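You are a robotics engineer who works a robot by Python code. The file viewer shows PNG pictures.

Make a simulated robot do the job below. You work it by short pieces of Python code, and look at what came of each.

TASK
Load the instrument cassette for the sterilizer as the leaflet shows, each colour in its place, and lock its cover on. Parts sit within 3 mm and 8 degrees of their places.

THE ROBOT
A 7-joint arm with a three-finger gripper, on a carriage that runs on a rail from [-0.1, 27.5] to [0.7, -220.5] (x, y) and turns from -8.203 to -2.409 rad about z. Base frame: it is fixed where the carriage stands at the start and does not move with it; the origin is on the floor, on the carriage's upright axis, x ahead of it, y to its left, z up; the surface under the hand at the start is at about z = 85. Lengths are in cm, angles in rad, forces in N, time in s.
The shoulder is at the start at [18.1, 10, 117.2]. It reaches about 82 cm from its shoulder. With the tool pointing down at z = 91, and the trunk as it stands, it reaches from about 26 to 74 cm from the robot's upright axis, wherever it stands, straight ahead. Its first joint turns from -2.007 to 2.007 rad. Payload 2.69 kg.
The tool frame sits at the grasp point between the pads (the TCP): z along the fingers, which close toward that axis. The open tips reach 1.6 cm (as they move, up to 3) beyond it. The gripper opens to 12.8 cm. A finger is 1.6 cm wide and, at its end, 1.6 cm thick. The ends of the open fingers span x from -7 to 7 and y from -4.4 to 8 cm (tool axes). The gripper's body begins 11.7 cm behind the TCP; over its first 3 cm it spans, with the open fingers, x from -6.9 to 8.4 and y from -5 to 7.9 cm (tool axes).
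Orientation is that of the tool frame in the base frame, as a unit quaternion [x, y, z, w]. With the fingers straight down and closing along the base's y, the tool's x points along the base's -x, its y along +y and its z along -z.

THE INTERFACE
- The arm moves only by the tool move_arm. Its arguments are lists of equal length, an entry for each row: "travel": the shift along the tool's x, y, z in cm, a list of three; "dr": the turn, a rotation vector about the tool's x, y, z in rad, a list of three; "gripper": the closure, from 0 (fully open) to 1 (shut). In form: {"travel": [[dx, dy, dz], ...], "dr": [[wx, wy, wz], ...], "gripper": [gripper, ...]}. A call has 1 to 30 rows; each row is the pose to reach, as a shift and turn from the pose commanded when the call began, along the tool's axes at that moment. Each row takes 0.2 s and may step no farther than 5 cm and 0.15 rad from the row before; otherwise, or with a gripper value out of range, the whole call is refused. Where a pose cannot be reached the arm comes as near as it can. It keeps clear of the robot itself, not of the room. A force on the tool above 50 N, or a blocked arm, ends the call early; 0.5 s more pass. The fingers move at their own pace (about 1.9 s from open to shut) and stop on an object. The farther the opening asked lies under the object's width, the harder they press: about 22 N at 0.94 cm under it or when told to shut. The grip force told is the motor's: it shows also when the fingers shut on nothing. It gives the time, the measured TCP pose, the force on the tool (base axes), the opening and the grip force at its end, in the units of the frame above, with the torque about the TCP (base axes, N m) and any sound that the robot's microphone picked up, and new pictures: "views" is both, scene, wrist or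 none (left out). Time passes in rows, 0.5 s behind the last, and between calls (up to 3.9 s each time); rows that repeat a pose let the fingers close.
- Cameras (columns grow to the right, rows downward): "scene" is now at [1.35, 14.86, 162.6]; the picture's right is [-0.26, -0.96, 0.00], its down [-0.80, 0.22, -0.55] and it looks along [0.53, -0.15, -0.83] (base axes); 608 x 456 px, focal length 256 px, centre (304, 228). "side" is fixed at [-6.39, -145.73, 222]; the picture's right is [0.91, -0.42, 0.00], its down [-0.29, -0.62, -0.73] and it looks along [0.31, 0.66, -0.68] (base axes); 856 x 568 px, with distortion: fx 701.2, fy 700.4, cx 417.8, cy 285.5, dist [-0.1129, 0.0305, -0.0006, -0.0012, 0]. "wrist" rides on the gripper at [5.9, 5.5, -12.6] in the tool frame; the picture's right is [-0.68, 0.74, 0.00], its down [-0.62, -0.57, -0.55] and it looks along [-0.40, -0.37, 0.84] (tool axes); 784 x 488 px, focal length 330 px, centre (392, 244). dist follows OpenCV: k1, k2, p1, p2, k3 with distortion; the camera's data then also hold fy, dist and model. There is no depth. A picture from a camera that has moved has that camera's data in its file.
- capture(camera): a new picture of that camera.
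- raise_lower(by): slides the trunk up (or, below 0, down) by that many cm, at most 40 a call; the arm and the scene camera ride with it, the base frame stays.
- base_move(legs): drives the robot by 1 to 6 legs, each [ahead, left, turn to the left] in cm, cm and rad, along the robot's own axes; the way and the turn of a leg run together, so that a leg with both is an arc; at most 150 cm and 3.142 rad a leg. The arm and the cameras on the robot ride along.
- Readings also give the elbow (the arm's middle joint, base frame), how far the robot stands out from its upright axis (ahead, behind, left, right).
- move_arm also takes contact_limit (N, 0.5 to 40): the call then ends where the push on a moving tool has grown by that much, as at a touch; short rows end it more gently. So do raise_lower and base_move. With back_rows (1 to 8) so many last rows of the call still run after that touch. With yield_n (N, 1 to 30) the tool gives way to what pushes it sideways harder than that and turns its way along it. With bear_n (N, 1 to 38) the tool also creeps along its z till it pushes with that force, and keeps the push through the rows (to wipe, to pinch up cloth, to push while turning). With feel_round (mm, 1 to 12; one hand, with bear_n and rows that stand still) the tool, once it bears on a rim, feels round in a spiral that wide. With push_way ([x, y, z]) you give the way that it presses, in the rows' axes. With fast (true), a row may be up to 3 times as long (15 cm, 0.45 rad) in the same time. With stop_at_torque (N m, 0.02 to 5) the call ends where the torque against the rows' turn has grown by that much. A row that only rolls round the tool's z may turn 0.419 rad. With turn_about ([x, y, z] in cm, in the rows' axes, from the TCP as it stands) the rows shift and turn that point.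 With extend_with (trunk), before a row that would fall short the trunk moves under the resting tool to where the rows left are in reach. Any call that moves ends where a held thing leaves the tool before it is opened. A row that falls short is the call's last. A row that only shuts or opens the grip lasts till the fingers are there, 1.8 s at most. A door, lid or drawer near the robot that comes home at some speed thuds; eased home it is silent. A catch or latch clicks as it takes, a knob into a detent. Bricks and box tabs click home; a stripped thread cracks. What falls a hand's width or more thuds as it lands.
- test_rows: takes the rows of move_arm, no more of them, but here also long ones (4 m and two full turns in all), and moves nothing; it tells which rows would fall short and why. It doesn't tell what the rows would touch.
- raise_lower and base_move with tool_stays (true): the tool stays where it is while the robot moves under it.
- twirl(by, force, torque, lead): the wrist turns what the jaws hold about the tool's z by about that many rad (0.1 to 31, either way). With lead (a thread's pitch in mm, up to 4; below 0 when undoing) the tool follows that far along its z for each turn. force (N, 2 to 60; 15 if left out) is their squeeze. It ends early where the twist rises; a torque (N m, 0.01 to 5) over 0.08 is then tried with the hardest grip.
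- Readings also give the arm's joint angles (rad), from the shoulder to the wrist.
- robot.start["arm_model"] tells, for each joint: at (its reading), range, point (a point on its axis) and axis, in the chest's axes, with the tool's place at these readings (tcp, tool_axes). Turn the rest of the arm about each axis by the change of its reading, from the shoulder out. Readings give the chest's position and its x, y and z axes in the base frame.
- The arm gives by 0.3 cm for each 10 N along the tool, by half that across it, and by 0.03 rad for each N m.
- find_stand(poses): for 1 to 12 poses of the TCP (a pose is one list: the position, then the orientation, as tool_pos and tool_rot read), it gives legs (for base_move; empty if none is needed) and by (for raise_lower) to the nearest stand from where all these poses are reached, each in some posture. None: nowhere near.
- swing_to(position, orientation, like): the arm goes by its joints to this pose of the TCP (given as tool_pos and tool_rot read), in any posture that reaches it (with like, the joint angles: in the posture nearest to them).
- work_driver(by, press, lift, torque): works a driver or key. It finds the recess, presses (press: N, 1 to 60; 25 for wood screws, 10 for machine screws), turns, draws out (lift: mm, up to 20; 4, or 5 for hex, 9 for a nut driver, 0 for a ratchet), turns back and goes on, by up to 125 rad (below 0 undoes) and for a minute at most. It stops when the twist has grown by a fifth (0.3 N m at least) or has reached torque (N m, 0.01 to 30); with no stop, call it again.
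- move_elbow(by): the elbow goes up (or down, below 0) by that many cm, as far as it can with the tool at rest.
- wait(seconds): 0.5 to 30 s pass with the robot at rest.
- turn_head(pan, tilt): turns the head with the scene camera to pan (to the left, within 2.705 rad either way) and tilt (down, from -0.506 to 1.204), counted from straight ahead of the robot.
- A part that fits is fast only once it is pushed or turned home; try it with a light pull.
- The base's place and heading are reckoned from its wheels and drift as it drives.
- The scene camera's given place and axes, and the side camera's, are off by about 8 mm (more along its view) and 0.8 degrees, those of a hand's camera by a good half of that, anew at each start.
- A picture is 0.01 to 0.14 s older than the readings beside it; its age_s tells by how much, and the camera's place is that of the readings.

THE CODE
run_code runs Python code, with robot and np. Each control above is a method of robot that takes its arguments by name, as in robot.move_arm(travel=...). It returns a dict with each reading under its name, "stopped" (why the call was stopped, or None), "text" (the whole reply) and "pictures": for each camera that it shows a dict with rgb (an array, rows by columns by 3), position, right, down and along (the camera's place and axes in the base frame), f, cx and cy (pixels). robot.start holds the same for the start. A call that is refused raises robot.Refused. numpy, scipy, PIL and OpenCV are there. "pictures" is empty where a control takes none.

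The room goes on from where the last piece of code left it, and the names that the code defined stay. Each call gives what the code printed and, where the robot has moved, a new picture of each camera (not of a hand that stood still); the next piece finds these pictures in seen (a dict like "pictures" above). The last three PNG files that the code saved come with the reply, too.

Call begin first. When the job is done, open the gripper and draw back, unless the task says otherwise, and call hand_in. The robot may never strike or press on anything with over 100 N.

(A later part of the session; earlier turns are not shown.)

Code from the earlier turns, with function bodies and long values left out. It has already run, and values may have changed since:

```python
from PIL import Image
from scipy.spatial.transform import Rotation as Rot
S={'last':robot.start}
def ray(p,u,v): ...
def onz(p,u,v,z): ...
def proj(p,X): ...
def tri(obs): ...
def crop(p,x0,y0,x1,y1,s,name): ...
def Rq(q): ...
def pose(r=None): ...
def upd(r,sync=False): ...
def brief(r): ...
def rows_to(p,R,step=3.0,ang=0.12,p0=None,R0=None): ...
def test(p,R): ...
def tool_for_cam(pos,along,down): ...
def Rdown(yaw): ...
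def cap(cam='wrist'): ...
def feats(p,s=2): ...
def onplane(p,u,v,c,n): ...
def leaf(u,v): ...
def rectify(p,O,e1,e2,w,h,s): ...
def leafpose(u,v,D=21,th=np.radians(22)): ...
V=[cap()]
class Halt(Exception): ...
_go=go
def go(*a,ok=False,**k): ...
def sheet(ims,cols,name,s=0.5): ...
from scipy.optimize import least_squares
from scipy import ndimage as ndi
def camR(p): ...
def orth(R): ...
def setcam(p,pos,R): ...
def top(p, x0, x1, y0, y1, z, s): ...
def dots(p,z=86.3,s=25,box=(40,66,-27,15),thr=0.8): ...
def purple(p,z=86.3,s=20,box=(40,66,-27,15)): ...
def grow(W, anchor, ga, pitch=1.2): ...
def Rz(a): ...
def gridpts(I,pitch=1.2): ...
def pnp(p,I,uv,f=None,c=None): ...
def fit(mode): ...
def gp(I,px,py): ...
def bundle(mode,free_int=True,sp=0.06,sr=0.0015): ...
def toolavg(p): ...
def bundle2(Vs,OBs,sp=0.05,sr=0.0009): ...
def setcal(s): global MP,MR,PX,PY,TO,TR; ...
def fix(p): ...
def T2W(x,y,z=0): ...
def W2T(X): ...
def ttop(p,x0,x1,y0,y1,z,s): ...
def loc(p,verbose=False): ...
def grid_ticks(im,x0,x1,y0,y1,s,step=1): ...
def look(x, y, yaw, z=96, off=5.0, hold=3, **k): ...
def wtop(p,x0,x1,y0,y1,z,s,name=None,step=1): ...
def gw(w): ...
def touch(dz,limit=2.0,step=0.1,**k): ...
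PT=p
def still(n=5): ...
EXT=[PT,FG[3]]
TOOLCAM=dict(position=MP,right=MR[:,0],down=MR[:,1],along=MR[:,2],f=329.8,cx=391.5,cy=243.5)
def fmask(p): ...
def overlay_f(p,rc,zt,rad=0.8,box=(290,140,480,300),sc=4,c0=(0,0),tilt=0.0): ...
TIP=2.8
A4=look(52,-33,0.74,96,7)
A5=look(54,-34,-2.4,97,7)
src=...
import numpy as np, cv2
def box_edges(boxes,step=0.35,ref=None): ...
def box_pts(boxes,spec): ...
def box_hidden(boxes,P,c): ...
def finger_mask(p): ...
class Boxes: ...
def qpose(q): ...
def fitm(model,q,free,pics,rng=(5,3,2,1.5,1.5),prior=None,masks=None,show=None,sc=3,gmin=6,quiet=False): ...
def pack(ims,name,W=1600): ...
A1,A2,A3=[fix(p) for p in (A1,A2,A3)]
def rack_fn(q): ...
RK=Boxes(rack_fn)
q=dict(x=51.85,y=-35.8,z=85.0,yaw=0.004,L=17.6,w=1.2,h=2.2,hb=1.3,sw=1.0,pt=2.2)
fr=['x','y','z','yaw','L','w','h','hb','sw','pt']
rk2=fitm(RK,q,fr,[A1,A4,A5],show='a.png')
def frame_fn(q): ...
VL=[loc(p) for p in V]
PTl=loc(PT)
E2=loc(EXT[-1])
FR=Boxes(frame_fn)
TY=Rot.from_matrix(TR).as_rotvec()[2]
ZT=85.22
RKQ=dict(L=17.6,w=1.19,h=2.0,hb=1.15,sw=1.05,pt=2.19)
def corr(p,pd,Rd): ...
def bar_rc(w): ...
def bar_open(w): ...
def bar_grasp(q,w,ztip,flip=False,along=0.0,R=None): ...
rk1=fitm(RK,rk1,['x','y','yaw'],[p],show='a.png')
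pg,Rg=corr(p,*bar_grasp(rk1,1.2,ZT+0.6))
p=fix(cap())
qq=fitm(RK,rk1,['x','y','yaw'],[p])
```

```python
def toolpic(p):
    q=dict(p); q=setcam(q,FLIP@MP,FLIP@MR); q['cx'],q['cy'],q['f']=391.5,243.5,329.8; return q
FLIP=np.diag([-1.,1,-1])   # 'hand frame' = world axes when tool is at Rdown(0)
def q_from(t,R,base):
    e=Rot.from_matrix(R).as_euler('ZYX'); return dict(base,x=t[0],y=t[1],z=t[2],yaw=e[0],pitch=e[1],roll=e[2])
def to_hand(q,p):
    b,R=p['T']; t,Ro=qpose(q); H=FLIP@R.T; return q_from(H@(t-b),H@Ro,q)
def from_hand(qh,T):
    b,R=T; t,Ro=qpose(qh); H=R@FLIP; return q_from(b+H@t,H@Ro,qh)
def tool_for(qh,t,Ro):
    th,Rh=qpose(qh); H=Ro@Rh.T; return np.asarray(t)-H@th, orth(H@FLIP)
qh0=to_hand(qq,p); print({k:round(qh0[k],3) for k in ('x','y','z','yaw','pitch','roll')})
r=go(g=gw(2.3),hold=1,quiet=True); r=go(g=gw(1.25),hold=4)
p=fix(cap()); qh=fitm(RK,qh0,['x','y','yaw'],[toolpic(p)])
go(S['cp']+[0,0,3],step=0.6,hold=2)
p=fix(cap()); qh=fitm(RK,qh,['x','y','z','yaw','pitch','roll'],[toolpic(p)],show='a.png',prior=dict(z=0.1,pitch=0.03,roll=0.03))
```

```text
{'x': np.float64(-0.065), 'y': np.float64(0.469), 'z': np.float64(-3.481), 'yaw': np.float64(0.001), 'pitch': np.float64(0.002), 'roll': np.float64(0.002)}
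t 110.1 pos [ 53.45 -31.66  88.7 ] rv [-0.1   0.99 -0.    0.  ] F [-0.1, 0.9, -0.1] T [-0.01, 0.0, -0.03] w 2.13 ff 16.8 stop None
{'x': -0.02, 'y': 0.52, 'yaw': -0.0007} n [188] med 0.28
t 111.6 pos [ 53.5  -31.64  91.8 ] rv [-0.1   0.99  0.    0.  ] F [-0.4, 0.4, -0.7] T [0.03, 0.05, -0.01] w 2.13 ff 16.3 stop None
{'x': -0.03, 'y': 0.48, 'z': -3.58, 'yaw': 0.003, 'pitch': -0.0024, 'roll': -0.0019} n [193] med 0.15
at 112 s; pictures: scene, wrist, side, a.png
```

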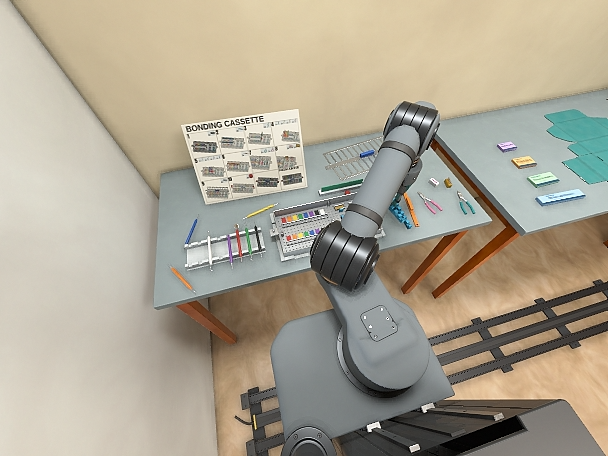

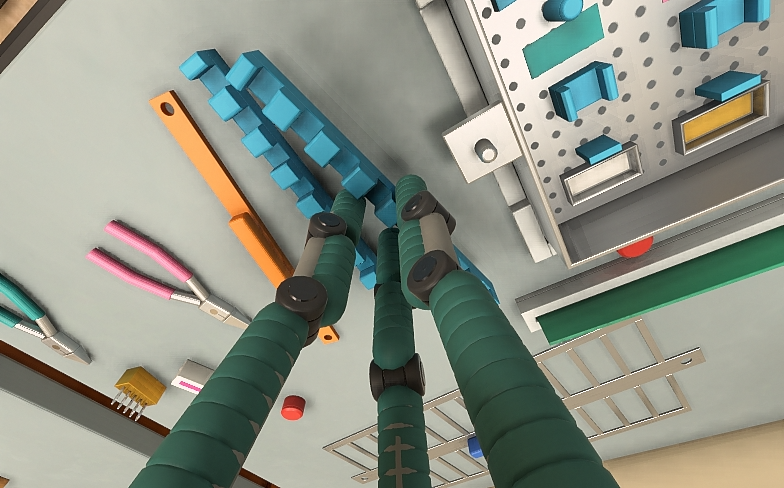

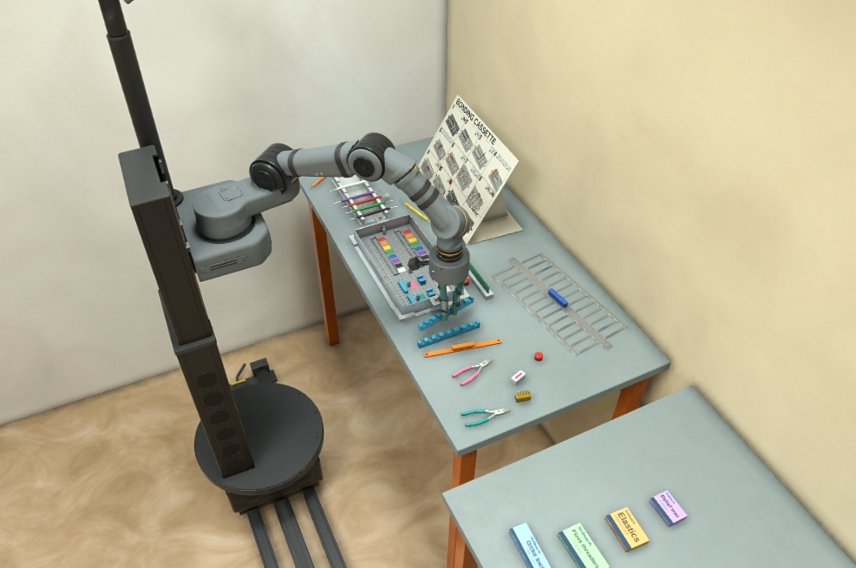

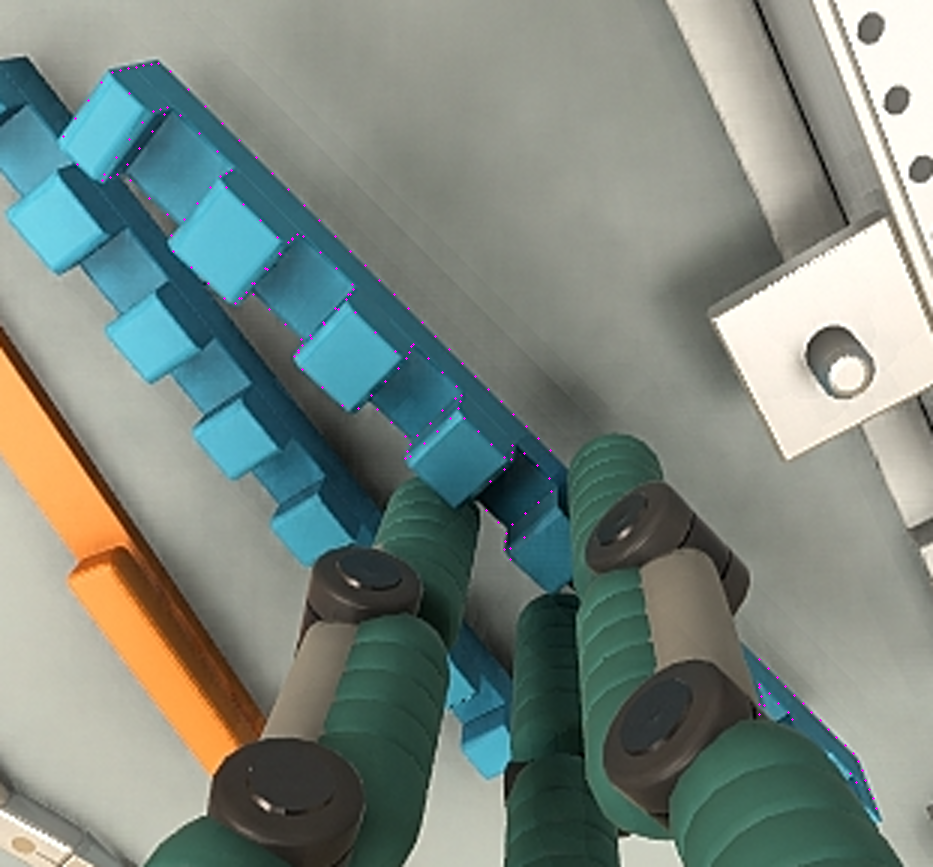

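```python
def tyaw(): return Rot.from_matrix(TR).as_rotvec()[2]
def up(z,**k): return go(np.r_[S['cp'][:2],z],quiet=True,**k)
def align(qh,t,Ro,dz,n=2,tol=0.025,model=None,prior=None,free=None):
    for i in range(n+1):
        p=loc(cap())
        if model is not None: qh=fitm(model,qh,free or ['x','y','z','yaw','pitch','roll'],[toolpic(p)],prior=prior or dict(z=0.1,pitch=0.03,roll=0.03),rng=(2,1.5,1.5),quiet=True)
        pd,Rd=tool_for(qh,t+[0,0,dz],Ro); e=pd-p['T'][0]; er=Rot.from_matrix(Rd@p['T'][1].T).as_rotvec()
        print('align err',e,'mrad',er*1000,'dots',len(p['ob'][0]) if 'ob' in p else 0)
        if i==n or (np.abs(e[:2]).max()<tol and np.abs(er).max()<0.0025 and abs(e[2])<0.08): return p,qh
        go(*corr(p,pd,Rd),step=0.5,hold=3,quiet=True)
up(96.5)
t=T2W(3.93,6.95); Ro=Rz(tyaw()+np.pi/2)
pd,Rd=tool_for(qh,t,Ro)
go(np.r_[pd[:2],96.5],Rd,quiet=True)
go(pd+[0,0,1.2],step=1.0,contact_limit=4,hold=2)
p,qh=align(qh,t,Ro,1.0,model=RK)
print({k:round(qh[k],3) for k in ('x','y','z','yaw','pitch','roll')})
crop(p,150,0,560,340,3.5,'a.png');
```

```text
t 118.4 pos [57.27  0.65 90.23] rv [ 0.71 -0.71  0.    0.  ] F [-0.8, 0.3, -0.1] T [0.01, 0.0, 0.03] w 2.13 ff 16.5 stop None
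align err [-0.07 -0.12 -0.13] mrad [-2.29  6.85 -2.89] dots 78
align err [ 0.02 -0.03  0.02] mrad [ -0.17 -47.96  -0.56] dots 79
align err [ 0.02 -0.01 -0.05] mrad [ 1.49 45.55 -2.82] dots 78
{'x': -0.007, 'y': 0.438, 'z': -3.718, 'yaw': 0.006, 'pitch': -0.006, 'roll': -0.006}
at 120 s; pictures: scene, wrist, side, a.png
```

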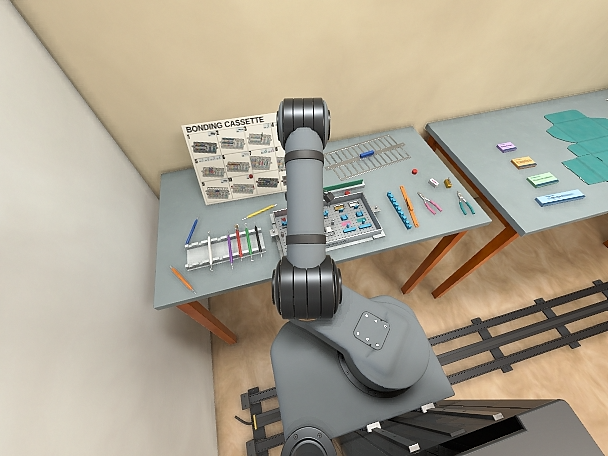

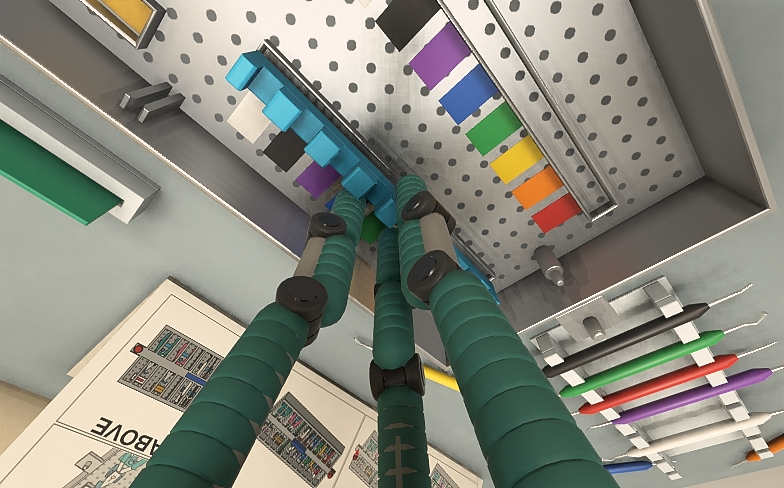

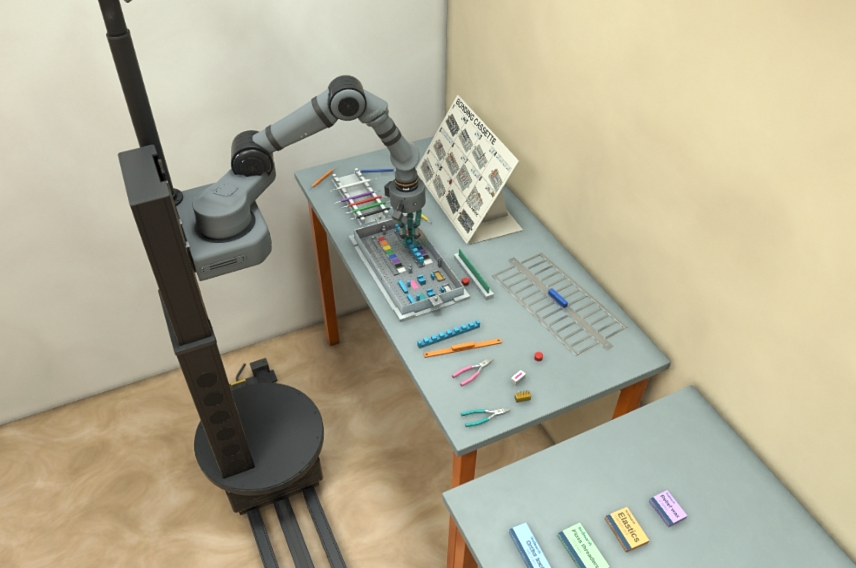

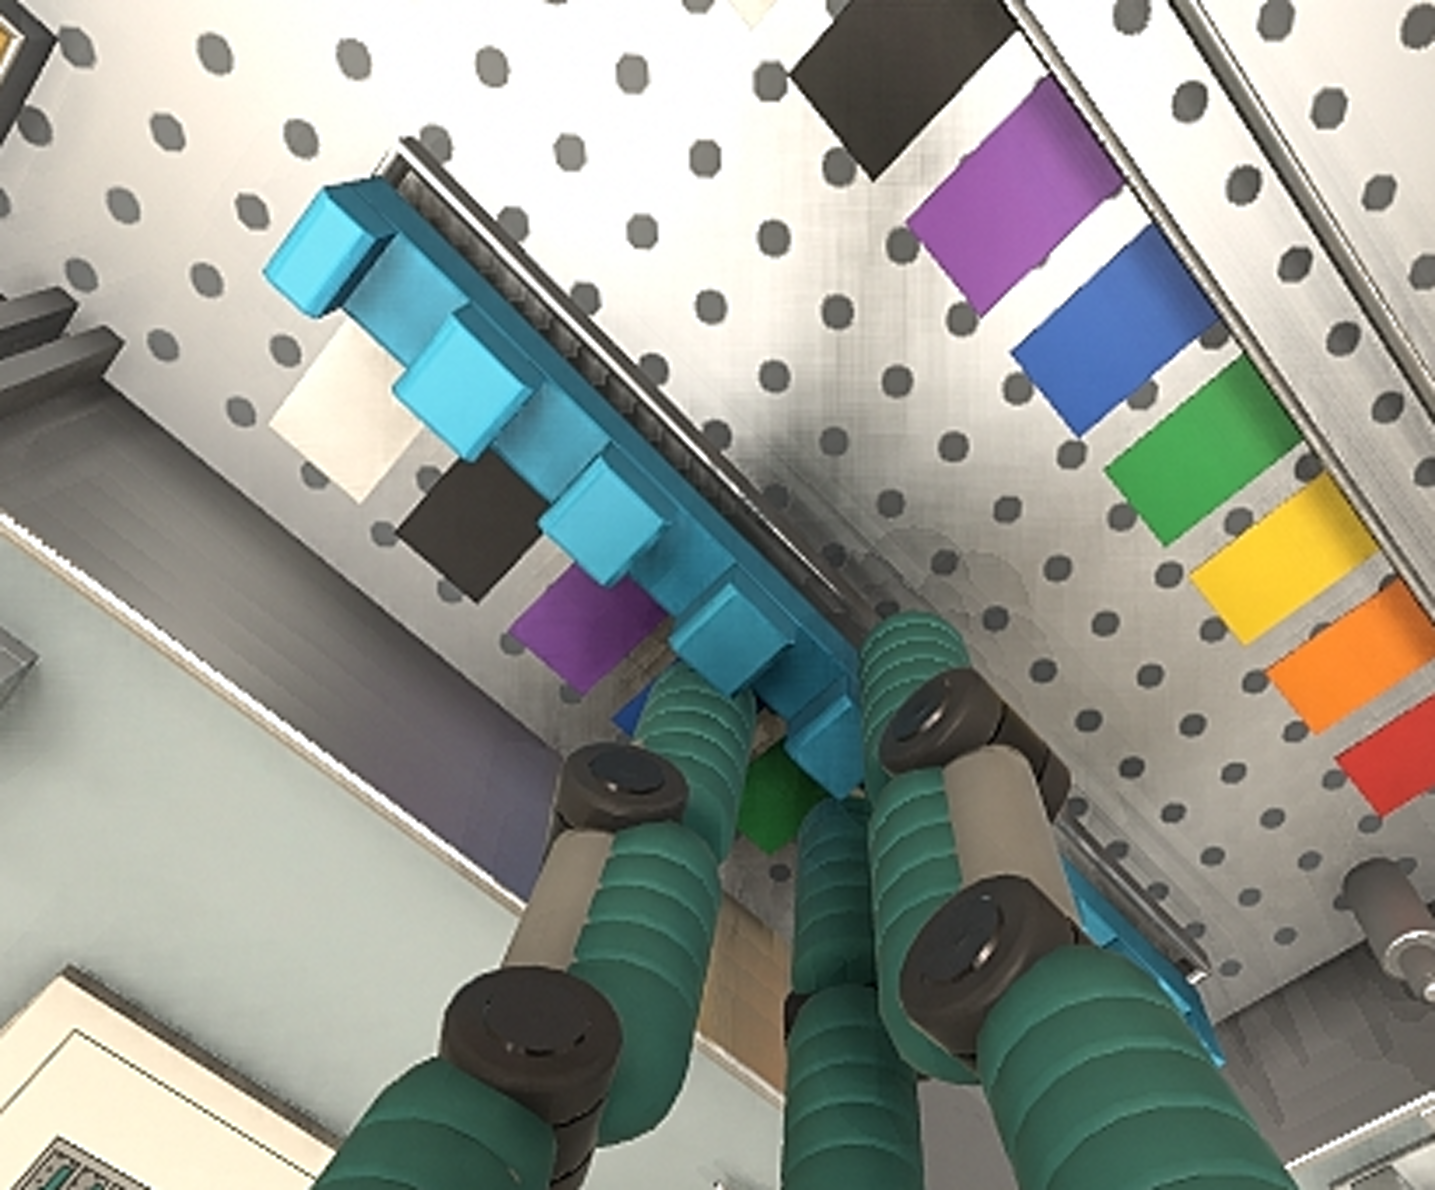

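```python
qh=fitm(RK,dict(qh,y=0.467,yaw=0,roll=0,pitch=0,z=-3.6),['x','z','pitch'],[toolpic(p)],rng=(2,1.5,1.5))
p,qh=align(qh,t,Ro,0.9)
r=touch(1.4,3,0.1)
p=loc(cap(),True); q=from_hand(qh,p['T']); print('rack in tray',W2T(qpose(q)[0]),q['yaw']-tyaw()-np.pi/2,q['pitch'],q['roll']); print(r['text'][-400:])
```

```text
{'x': -0.03, 'z': -3.64, 'pitch': 0.0079} n [194] med 0.33
align err [ 0.03 -0.03 -0.23] mrad [15.79 39.68  3.47] dots 78
align err [0.02 0.02 0.05] mrad [-1.69  5.35  3.74] dots 77
align err [-0.    0.04 -0.03] mrad [-4.18 -3.03  4.  ] dots 77
STOP: stopped in row 9: the force on the tool changed by as much as was asked; the commanded pose now lies on the row's line, as far along as the tool got
t 124.3 pos [57.25  0.66 89.43] rv [ 0.71 -0.71 -0.01 -0.  ] F [0.6, -0.4, 0.0] T [0.0, -0.02, -0.01] w 2.13 ff 16.8 stop stopped in row 9: the force on the tool changed by as much as was asked; the commanded pose now lies on the row's line, as far along as the tool got
loc n 76 d [ 0.03 -0.07 -0.03] [-0.23  0.07 -1.13] rms 0.22402626253676536
rack in tray [3.96 6.93 0.35] -0.00357891835613966 -0.004442473659653334 0.0023099241837862827
n, up): [-84.8, 14.2]
robot x, y, heading: [-0.12, 0.19, -0.001]
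stands out: [62.7, 21.8, 48.5, 241.5]
chest position: [0.06, 0.02, 123.17]
chest axes: [[1.0, 0.0, 0.0], [0.0, 1.0, 0.0], [0.0, 0.0, 1.0]]
head pan, tilt: [-0.267, 0.986]
stops so far: 1
stopped in row 9: the force on the tool changed by as much as was asked; the commanded pose now lies on the row's line, as far along as the tool got
at 124 s; pictures: scene, wrist, side
```

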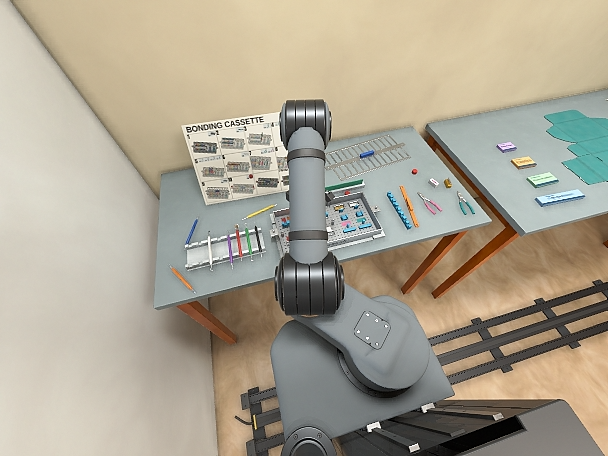

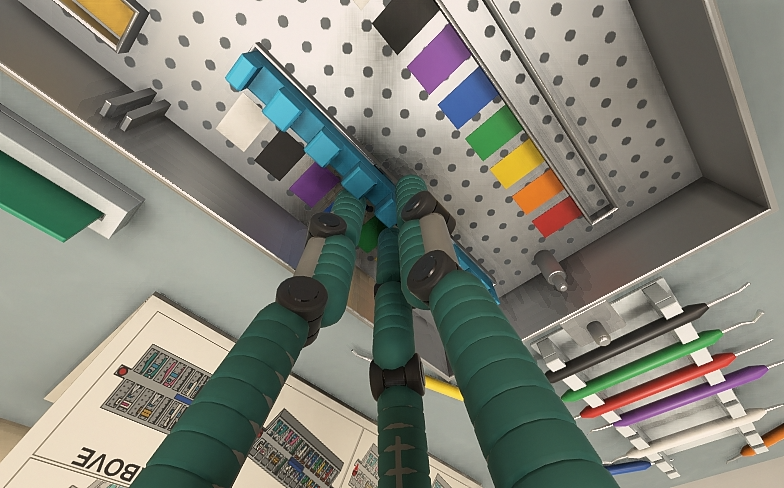

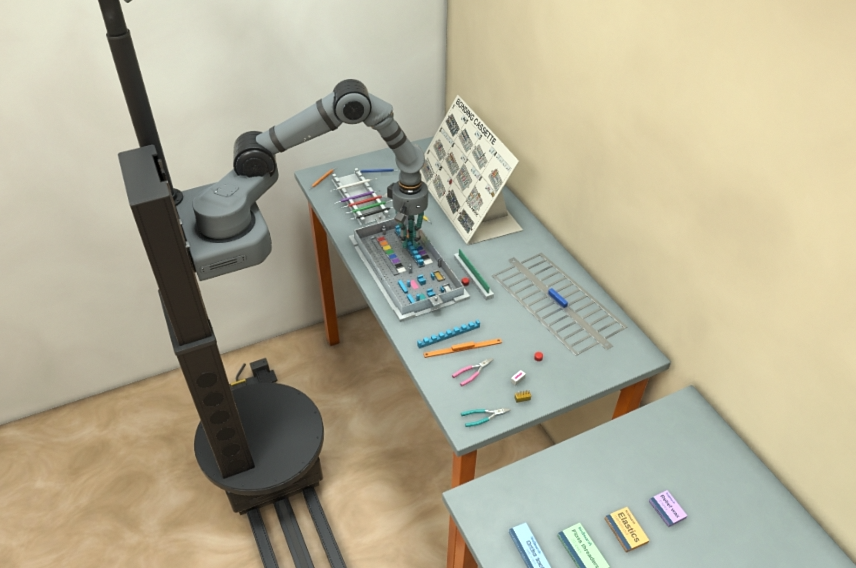

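```python
def mf(r): return np.array(r.get('mean force',r['force']))
def rep(qh,r,tag=''):
    p=loc(cap()); q=from_hand(qh,p['T']); print(tag,'F',mf(r),'T',r['ft_torque'],'obj',W2T(qpose(q)[0]),'ypr',np.round([q['yaw']-tyaw(),q['pitch'],q['roll']],4),[l for l in r['text'].split('\n') if 'sound' in l or 'hear' in l or 'click' in l]); return p
for i in range(3):
    r=go(S['cp']+[0,0,-0.1],hold=5,quiet=True); p=rep(qh,r)
pack([crop(p,200,20,330,150,7,'a.png'),crop(p,440,225,520,320,7,'a.png')],'a.png')
```

```text
F [ 1.76 -0.05 -0.06] T [-0.02, -0.07, -0.01] obj [3.95 6.94 0.19] ypr [ 1.57 -0.    0.  ] []
 F [ 2.94 -0.21  0.56] T [0.02, -0.09, -0.01] obj [3.95 6.95 0.1 ] ypr [ 1.57 -0.    0.  ] []
 F [ 2.36 -0.2  -0.24] T [-0.21, -0.1, 0.03] obj [ 3.99  6.96 -0.03] ypr [ 1.57  0.   -0.  ] ['heard: snap']
at 128 s; pictures: scene, wrist, side, a.png
```

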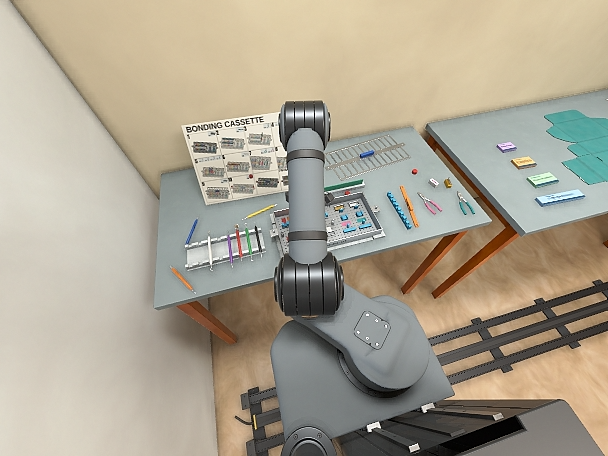

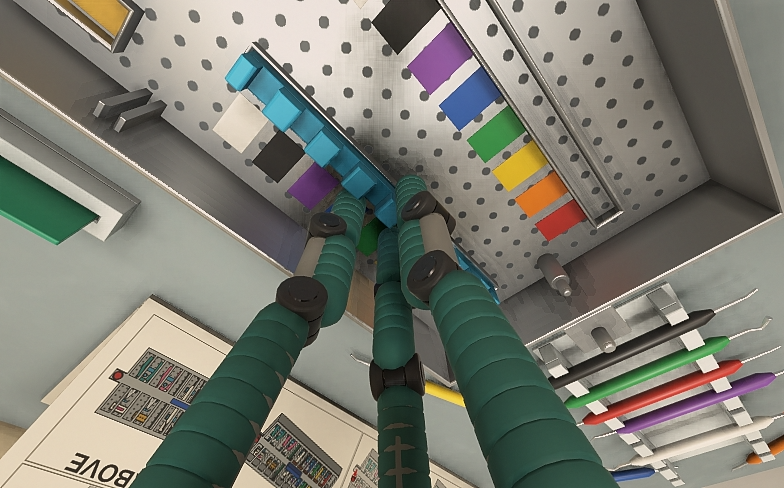

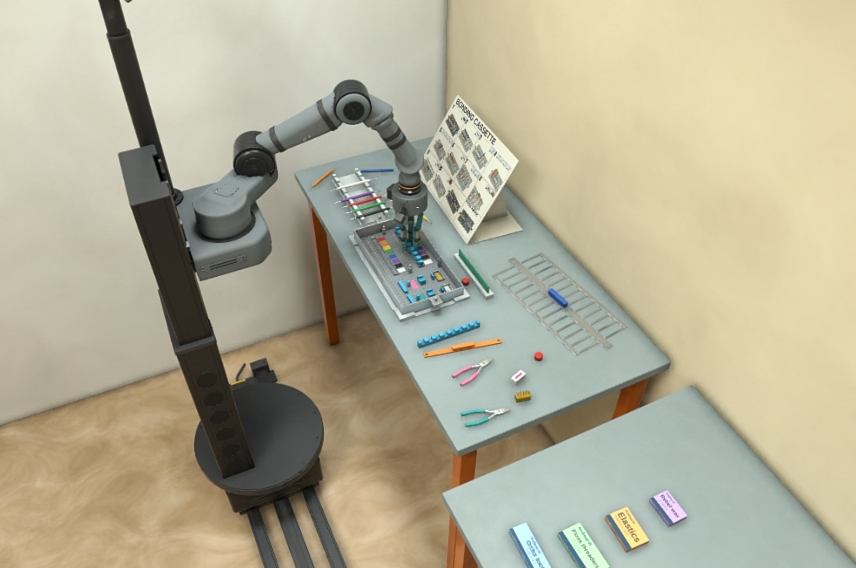

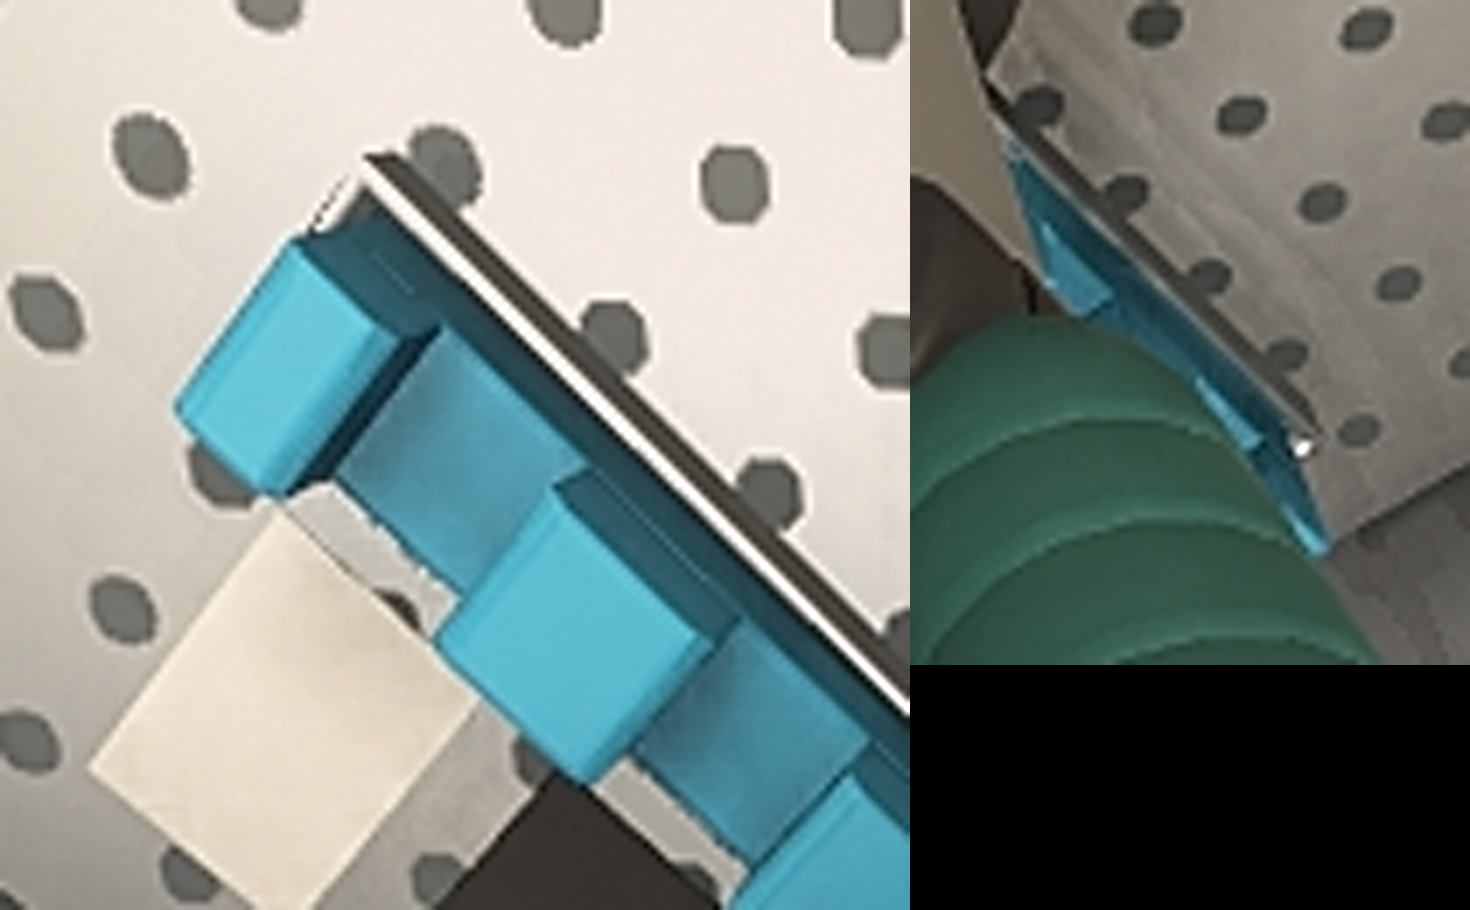

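```python
z0=S['cp'][2]
for dz in (-0.2,0.15,0):
    r=go(np.r_[S['cp'][:2],z0+dz],step=0.1,hold=4,quiet=True); p=rep(qh,r,str(dz))
r=go(g=gw(3.2),hold=3); up(96.5,step=1.5,hold=2)
p=loc(cap(),True); q=fitm(RK,dict(RKQ,x=t[0],y=t[1],z=t[2],yaw=tyaw()+np.pi/2),['x','y','yaw'],[p]); print(W2T(qpose(q)[0]))
```

```text
-0.2 F [ 2.2  -0.15  4.85] T [-0.18, -0.06, 0.03] obj [ 3.98  6.96 -0.03] ypr [ 1.57  0.   -0.  ] []
0.15 F [ 3.88  1.34 -4.76] T [-0.2, -0.1, 0.01] obj [ 3.98  6.96 -0.03] ypr [ 1.57  0.   -0.  ] []
0 F [ 2.62 -0.29  0.42] T [-0.16, -0.09, -0.02] obj [ 3.98  6.96 -0.03] ypr [ 1.57  0.   -0.  ] []
t 133.7 pos [57.01  0.77 88.94] rv [ 0.71 -0.71 -0.   -0.  ] F [2.9, 1.9, 0.9] T [0.01, -0.06, 0.04] w 3.19 ff 0.0 stop None
loc n 86 d [ 0.15  0.09 -0.01] [-0.57 -0.2  -0.2 ] rms 0.19376400370820349
{'x': 56.74, 'y': 0.66, 'yaw': 1.5761} n [224] med 0.19
[3.96 6.95 0.  ]
at 135 s; pictures: scene, wrist, side
```

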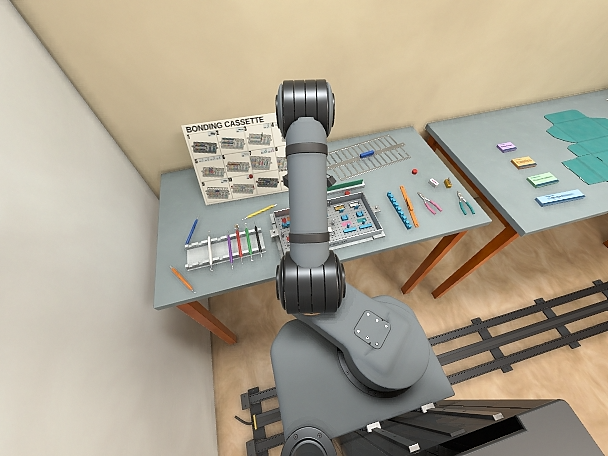

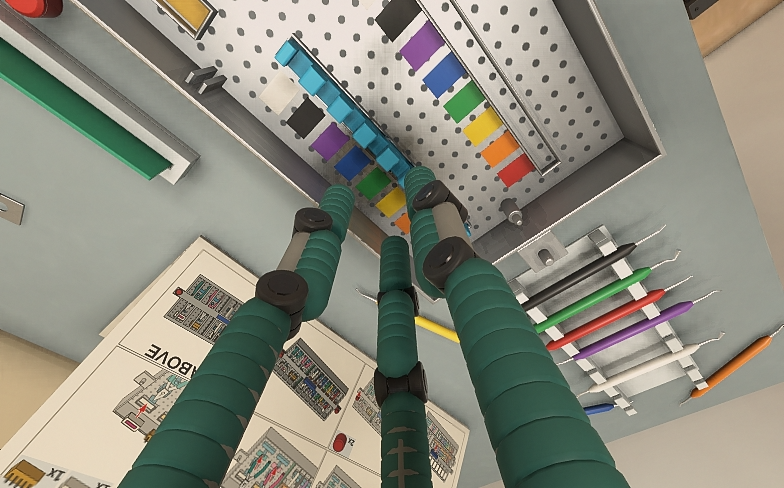

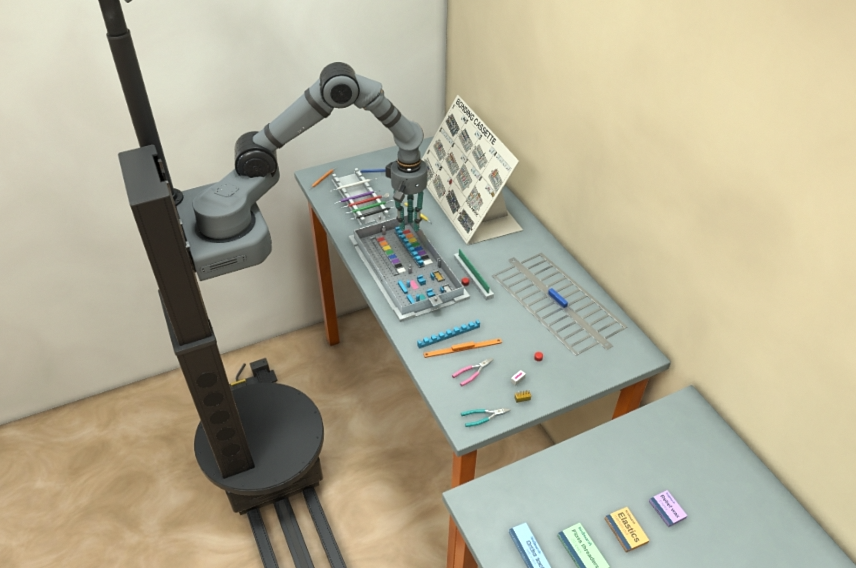

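```python
LOG=[]
def upd(r,sync=False):
    S['last']=r; LOG.append({k:v for k,v in r.items() if k!='pictures'})
    for l in r['text'].split('\n'):
        if l.startswith('heard'): print('  >>',l)
    if sync:
        p,R=pose(r)
        if r['stopped'] and "on the row's line" in r['stopped'] and 'line' in S:
            a,b,Ra,Rb=S['line']; d=b-a; n=np.linalg.norm(d)
            if n>0.05:
                f=np.clip((p-a)@d/n**2,0,1); S['cp']=a+f*d; S['cR']=Ra@Rot.from_rotvec(f*Rot.from_matrix(Ra.T@Rb).as_rotvec()).as_matrix(); return r
        S['cp'],S['cR']=p,R
    return r
def go(p=None,R=None,*a,ok=False,**k):
    S['line']=(S['cp'].copy(),S['cp'].copy() if p is None else np.array(p,float),S['cR'].copy(),S['cR'].copy() if R is None else R)
    r=_go(p,R,*a,**k)
    if r['stopped'] and not ok: brief(r); raise Halt(r['stopped'])
    return r
for i in range(3):
    go([52.8,-3-4*i,97],Rdown(1.2-0.4*i),hold=3,quiet=True); p=loc(cap(),True); print('cmd',S['cp'],'T',p['T'][0])
rk2=dict(rk2,**RKQ,z=ZT)
pg,Rg=bar_grasp(rk2,1.2,ZT+0.6)
go(np.r_[pg[:2],96.5],Rg,quiet=True)
go(pg+[0,0,3.0],Rg,g=gw(3.2),hold=4,quiet=True)
p=fix(cap()); rk2=fitm(RK,rk2,['x','y','yaw'],[p])
pg,Rg=corr(p,*bar_grasp(rk2,1.2,ZT+0.6))
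go(pg+[0,0,2],Rg,quiet=True)
go(pg,Rg,step=0.4,contact_limit=4,hold=2)
p=fix(cap()); qq=fitm(RK,rk2,['x','y','yaw'],[p]); qh0=to_hand(qq,p); print(qpose(qh0)[0],qh0['yaw'])
assert abs(qh0['y']-0.467)<0.2
go(g=gw(2.3),hold=1,quiet=True); r=go(g=gw(1.25),hold=4)
go(S['cp']+[0,0,3],step=0.6,hold=2)
p=fix(cap()); qh=fitm(RK,dict(qh0,y=0.467,yaw=0,roll=0,pitch=0),['x','z','pitch'],[toolpic(p)],show='a.png')
```

```text
loc n 143 d [0.1  0.05 0.02] [-0.71  0.61  1.55] rms 0.13063571515933572
cmd [52.8 -3.  97. ] T [52.72 -2.85 96.97]
loc n 181 d [0.08 0.08 0.02] [ 0.29  0.16 -0.91] rms 0.15459429895554083
cmd [52.8 -7.  97. ] T [52.91 -6.89 96.87]
loc n 130 d [0.13 0.09 0.  ] [-0.4  -0.85  0.15] rms 0.15553979090330186
cmd [ 52.8 -11.   97. ] T [ 52.93 -10.95  96.98]
{'x': 51.82, 'y': -35.81, 'yaw': 0.0027} n [195] med 0.21
t 145.4 pos [ 51.88 -36.47  88.67] rv [-0.  1. -0.  0.] F [-0.5, 0.2, -0.3] T [0.03, -0.04, 0.01] w 3.19 ff 0.0 stop None
{'x': 51.88, 'y': -35.82, 'yaw': 0.0024} n [168] med 0.31
[ 0.01  0.58 -3.37] -0.0030732469794633316
t 147.8 pos [ 51.88 -36.47  88.67] rv [ 0.  1. -0.  0.] F [0.6, 0.1, 0.4] T [0.02, 0.01, 0.02] w 2.14 ff 17.7 stop None
t 149.3 pos [ 51.89 -36.37  91.67] rv [ 0.  1. -0.  0.] F [0.2, -0.3, -0.3] T [-0.06, 0.01, 0.0] w 2.14 ff 17.9 stop None
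{'x': 0.0, 'z': -3.57, 'pitch': 0.0047} n [192] med 0.17
at 149 s; pictures: scene, wrist, side, a.png
```

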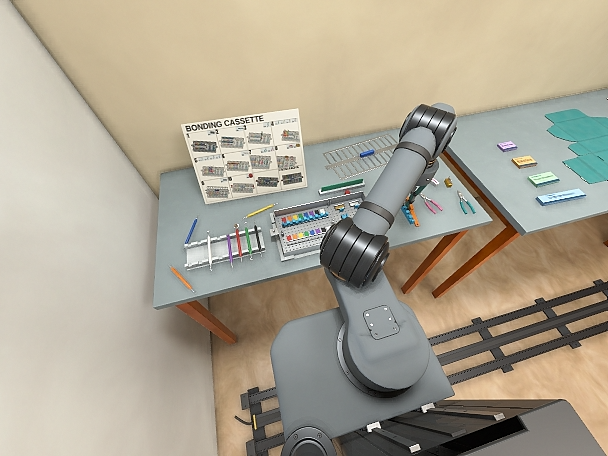

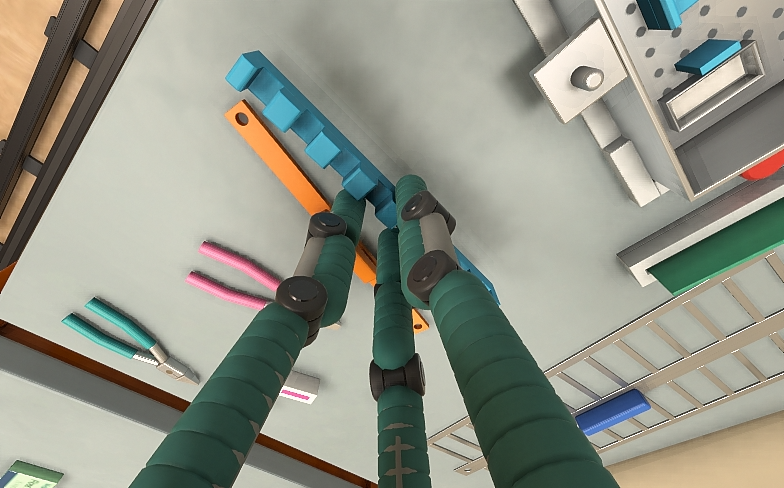

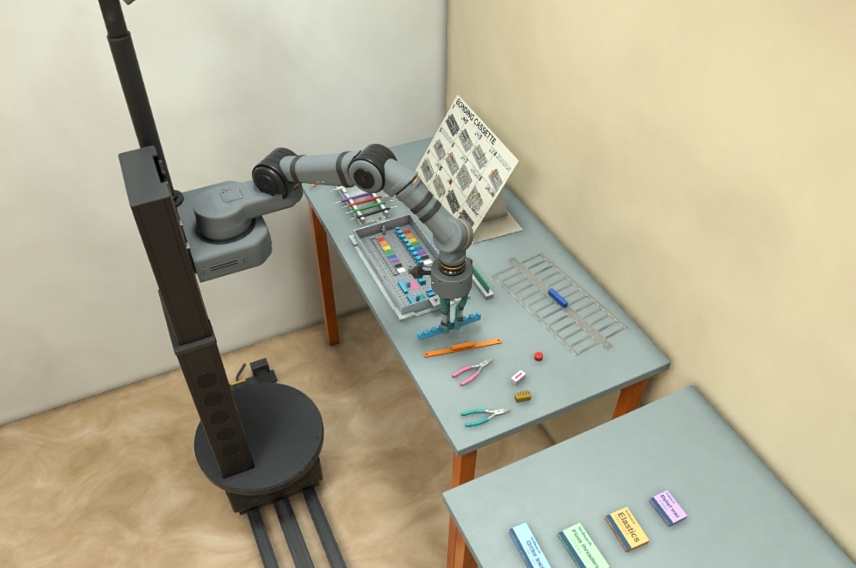

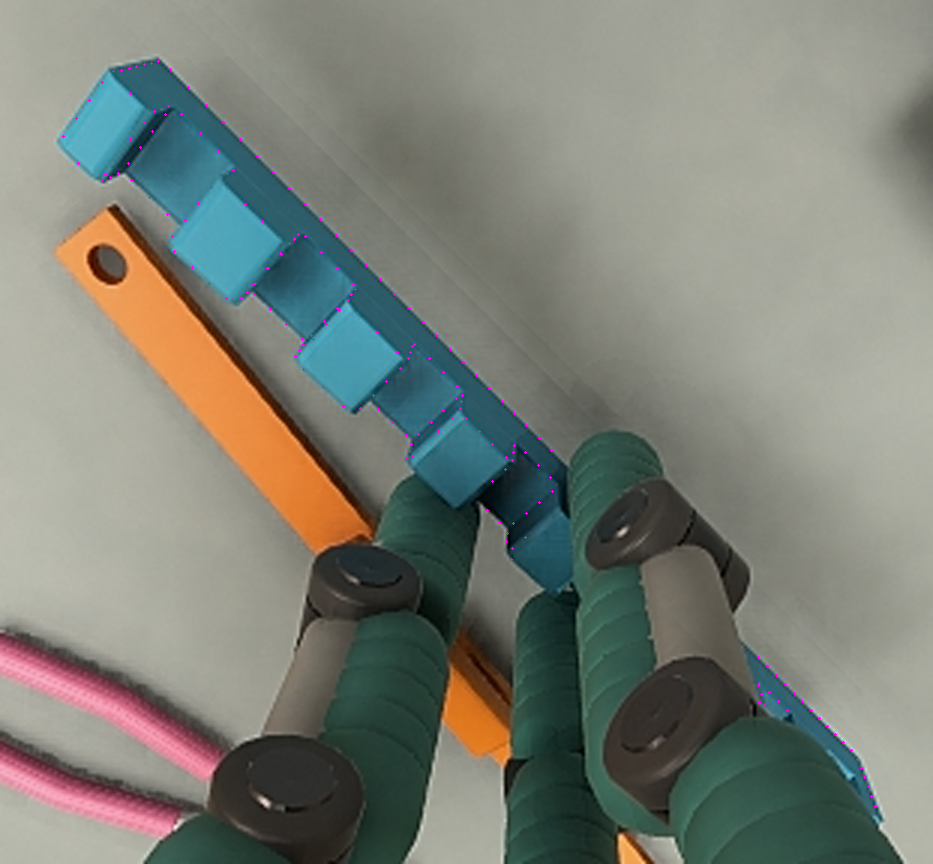

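```python
TO[:2]-=[0.11,0.08]
def loc(p,verbose=False,sp=0.15,syaw=0.005):
    p=fix(p); p0=p
    for it in range(2):
        try: W,uv=dots(p,TO[2],box=(int(TO[0])-11,int(TO[0])+12,int(TO[1])-20,int(TO[1])+20))
        except Exception: print('loc: no dots'); return p0
        Tt=W2T(W); G=np.c_[Tt[:,0]/PX-.5,Tt[:,1]/PY-3.5]; I=np.round(G)
        e=G-I; e0=np.median(e,0); ok=(np.linalg.norm(e-e0,axis=1)<(0.12 if it==0 else 0.05))&(I[:,0]>=-7)&(I[:,0]<=6)&(I[:,1]>=-17)&(I[:,1]<=10)
        if ok.sum()<10: print('loc: few dots',ok.sum()); return p0
        X=gp(I[ok],PX,PY)@TR.T+TO; u=uv[ok]; c0,R0=p0['position'],camR(p0)
        def res(e):
            Y=(X-c0-e[:3])@(Rot.from_rotvec(e[3:]).as_matrix()@R0)
            return np.r_[((Y[:,:2]/Y[:,2:]*329.8+[391.5,243.5]-u)/0.2).ravel(),e[:3]/[sp,sp,0.06],e[3:]/[0.001,0.001,syaw]]
        s=least_squares(res,np.zeros(6),loss='soft_l1',f_scale=2); e=s.x
        Rc=Rot.from_rotvec(e[3:]).as_matrix()@R0; p=setcam(p,c0+e[:3],Rc)
    Rt=Rc@MR.T; p['T']=(p['position']-Rt@MP,Rt); p['ob']=(I[ok],u); p['d']=e
    if verbose: print('loc n',ok.sum(),'d',e[:3],e[3:]*1000,'rms %.2f'%(np.sqrt((s.fun[:-6]**2).mean())*.2))
    return p
def rep(qh,r,tag=''):
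    p=loc(cap()); q=from_hand(qh,p['T']); print(tag,'F',mf(r),'T',r['ft_torque'],'obj',W2T(qpose(q)[0]),'ypr',(np.array([(q['yaw']-tyaw()+np.pi/4)%(np.pi/2)-np.pi/4,q['pitch'],q['roll']])*1000).round(0),'d',p.get('d',np.zeros(3))[:3],'T-cmd',toolavg(p)[0]-S['cp']); return p
up(96.5)
t=T2W(-3.96,6.95); Ro=Rz(tyaw()+np.pi/2)
pd,Rd=tool_for(qh,t,Ro)
go(np.r_[pd[:2],96.5],Rd,quiet=True)
go(pd+[0,0,1.2],step=1.0,contact_limit=4,hold=2)
p,qh=align(qh,t,Ro,0.9)
for i in range(5):
    r=go(S['cp']+[0,0,-0.15],hold=4,quiet=True); p=rep(qh,r)
    if mf(r)[2]>3: break
```

```text
t 156.5 pos [49.06  0.49 90.1 ] rv [ 0.71 -0.71 -0.   -0.  ] F [0.2, -0.4, -1.1] T [-0.05, 0.02, 0.0] w 2.14 ff 18.2 stop None
align err [ 0.09  0.09 -0.18] mrad [ 0.91 -2.47  2.12] dots 82
align err [ 0.06 -0.05 -0.  ] mrad [ 1.   -2.01  1.44] dots 81
align err [-0.04 -0.02  0.01] mrad [ 0.76 -1.99 -7.33] dots 79
 F [-0.08  0.18 -0.2 ] T [0.0, -0.01, 0.03] obj [-3.93  6.97  0.78] ypr [7. 1. 2.] d [-0.03 -0.02  0.1 ] T-cmd [-0.08  0.04 -0.17]
 F [ 0.45  0.17 -0.25] T [-0.01, -0.01, -0.03] obj [-3.92  6.97  0.67] ypr [7. 1. 2.] d [0.04 0.02 0.07] T-cmd [-0.15  0.   -0.11]
 F [0.01 0.21 0.57] T [-0.06, -0.08, 0.03] obj [-3.91  7.    0.53] ypr [8. 3. 2.] d [ 0.02 -0.04 -0.01] T-cmd [-0.1   0.06 -0.04]
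 F [-1.08 -0.05  0.11] T [-0.02, 0.05, -0.1] obj [-3.97  6.99  0.3 ] ypr [4. 1. 4.] d [-0.   -0.01  0.02] T-cmd [-0.13  0.03 -0.14]
 F [-2.68  0.33 -0.05] T [-0.05, 0.1, -0.13] obj [-3.96  6.97  0.21] ypr [3. 2. 5.] d [ 0.01 -0.07  0.04] T-cmd [-0.14  0.06 -0.1 ]
at 164 s; pictures: scene, wrist, side
```

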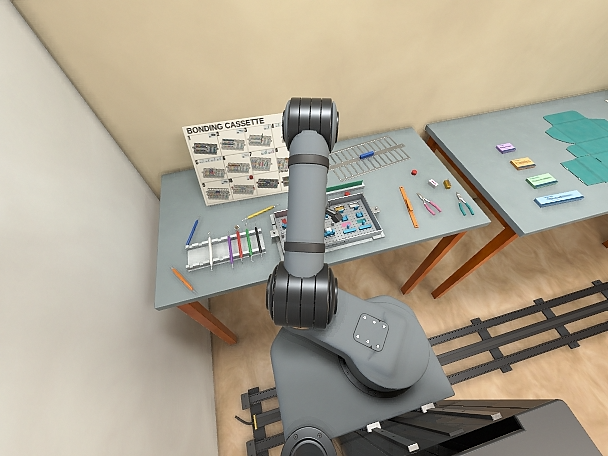

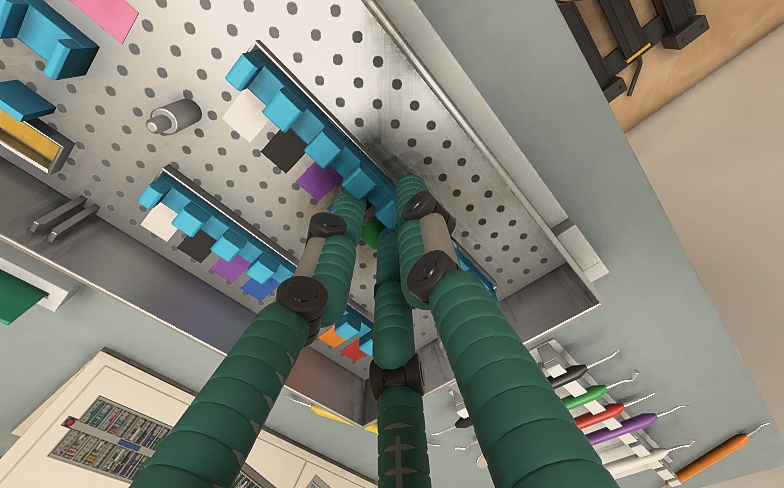

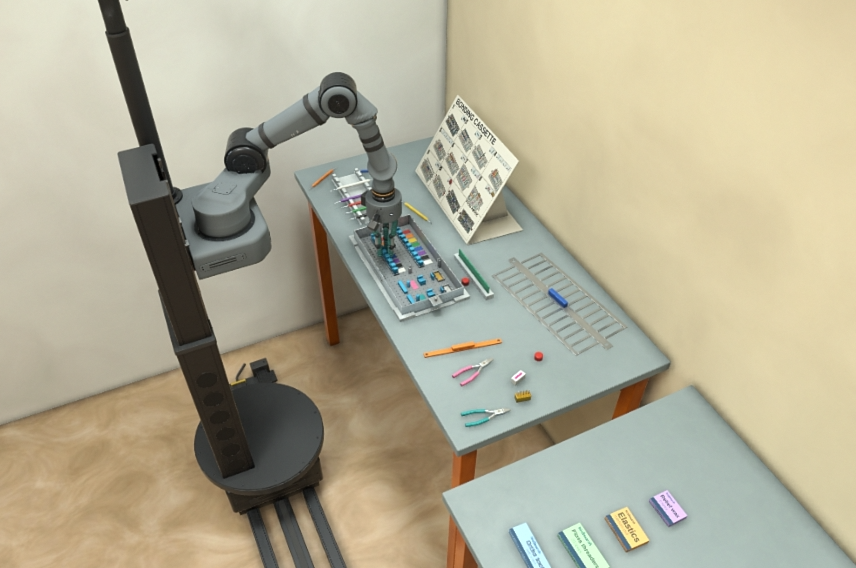

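```python
def comply(r,k=0.012,kz=0.0):
    F=mf(r); return np.array([F[0]*k,F[1]*k,0])
for i in range(5):
    r=go(S['cp']+[0,0,-0.15]+comply(r),hold=4,quiet=True); p=rep(qh,r)
    if mf(r)[2]>5: break
r=go(S['cp']+[0,0,mf(r)[2]*0.03+0.15],hold=4,quiet=True); p=rep(qh,r,'pull')
r=go(S['cp']+[0,0,-0.15],hold=4,quiet=True); p=rep(qh,r)
```

```text
F [-2.67  0.36  0.43] T [-0.04, 0.1, -0.13] obj [-3.96  6.94  0.1 ] ypr [3. 2. 5.] d [ 0.01 -0.04  0.  ] T-cmd [-0.1   0.01 -0.02]
  >> heard: snap
 F [-2.26 -1.57  0.85] T [-0.01, 0.06, -0.09] obj [-3.99  6.96 -0.06] ypr [4. 0. 3.] d [-0.06 -0.02  0.05] T-cmd [-0.04 -0.   -0.08]
 F [-1.13  0.09  5.36] T [0.07, 0.08, -0.12] obj [-3.99  6.96 -0.06] ypr [ 4. -0.  3.] d [-0.06 -0.03  0.05] T-cmd [-0.01  0.02  0.07]
pull F [-2.11  0.42 -2.78] T [0.06, 0.04, -0.12] obj [-3.99  6.96 -0.06] ypr [ 4. -0.  4.] d [-0.07 -0.04  0.05] T-cmd [ 0.01  0.02 -0.24]
 F [-1.1   0.09  1.78] T [0.07, 0.07, -0.14] obj [-3.99  6.96 -0.06] ypr [ 4. -0.  3.] d [-0.08 -0.03  0.05] T-cmd [ 0.01  0.02 -0.09]
at 169 s; pictures: scene, wrist, side
```

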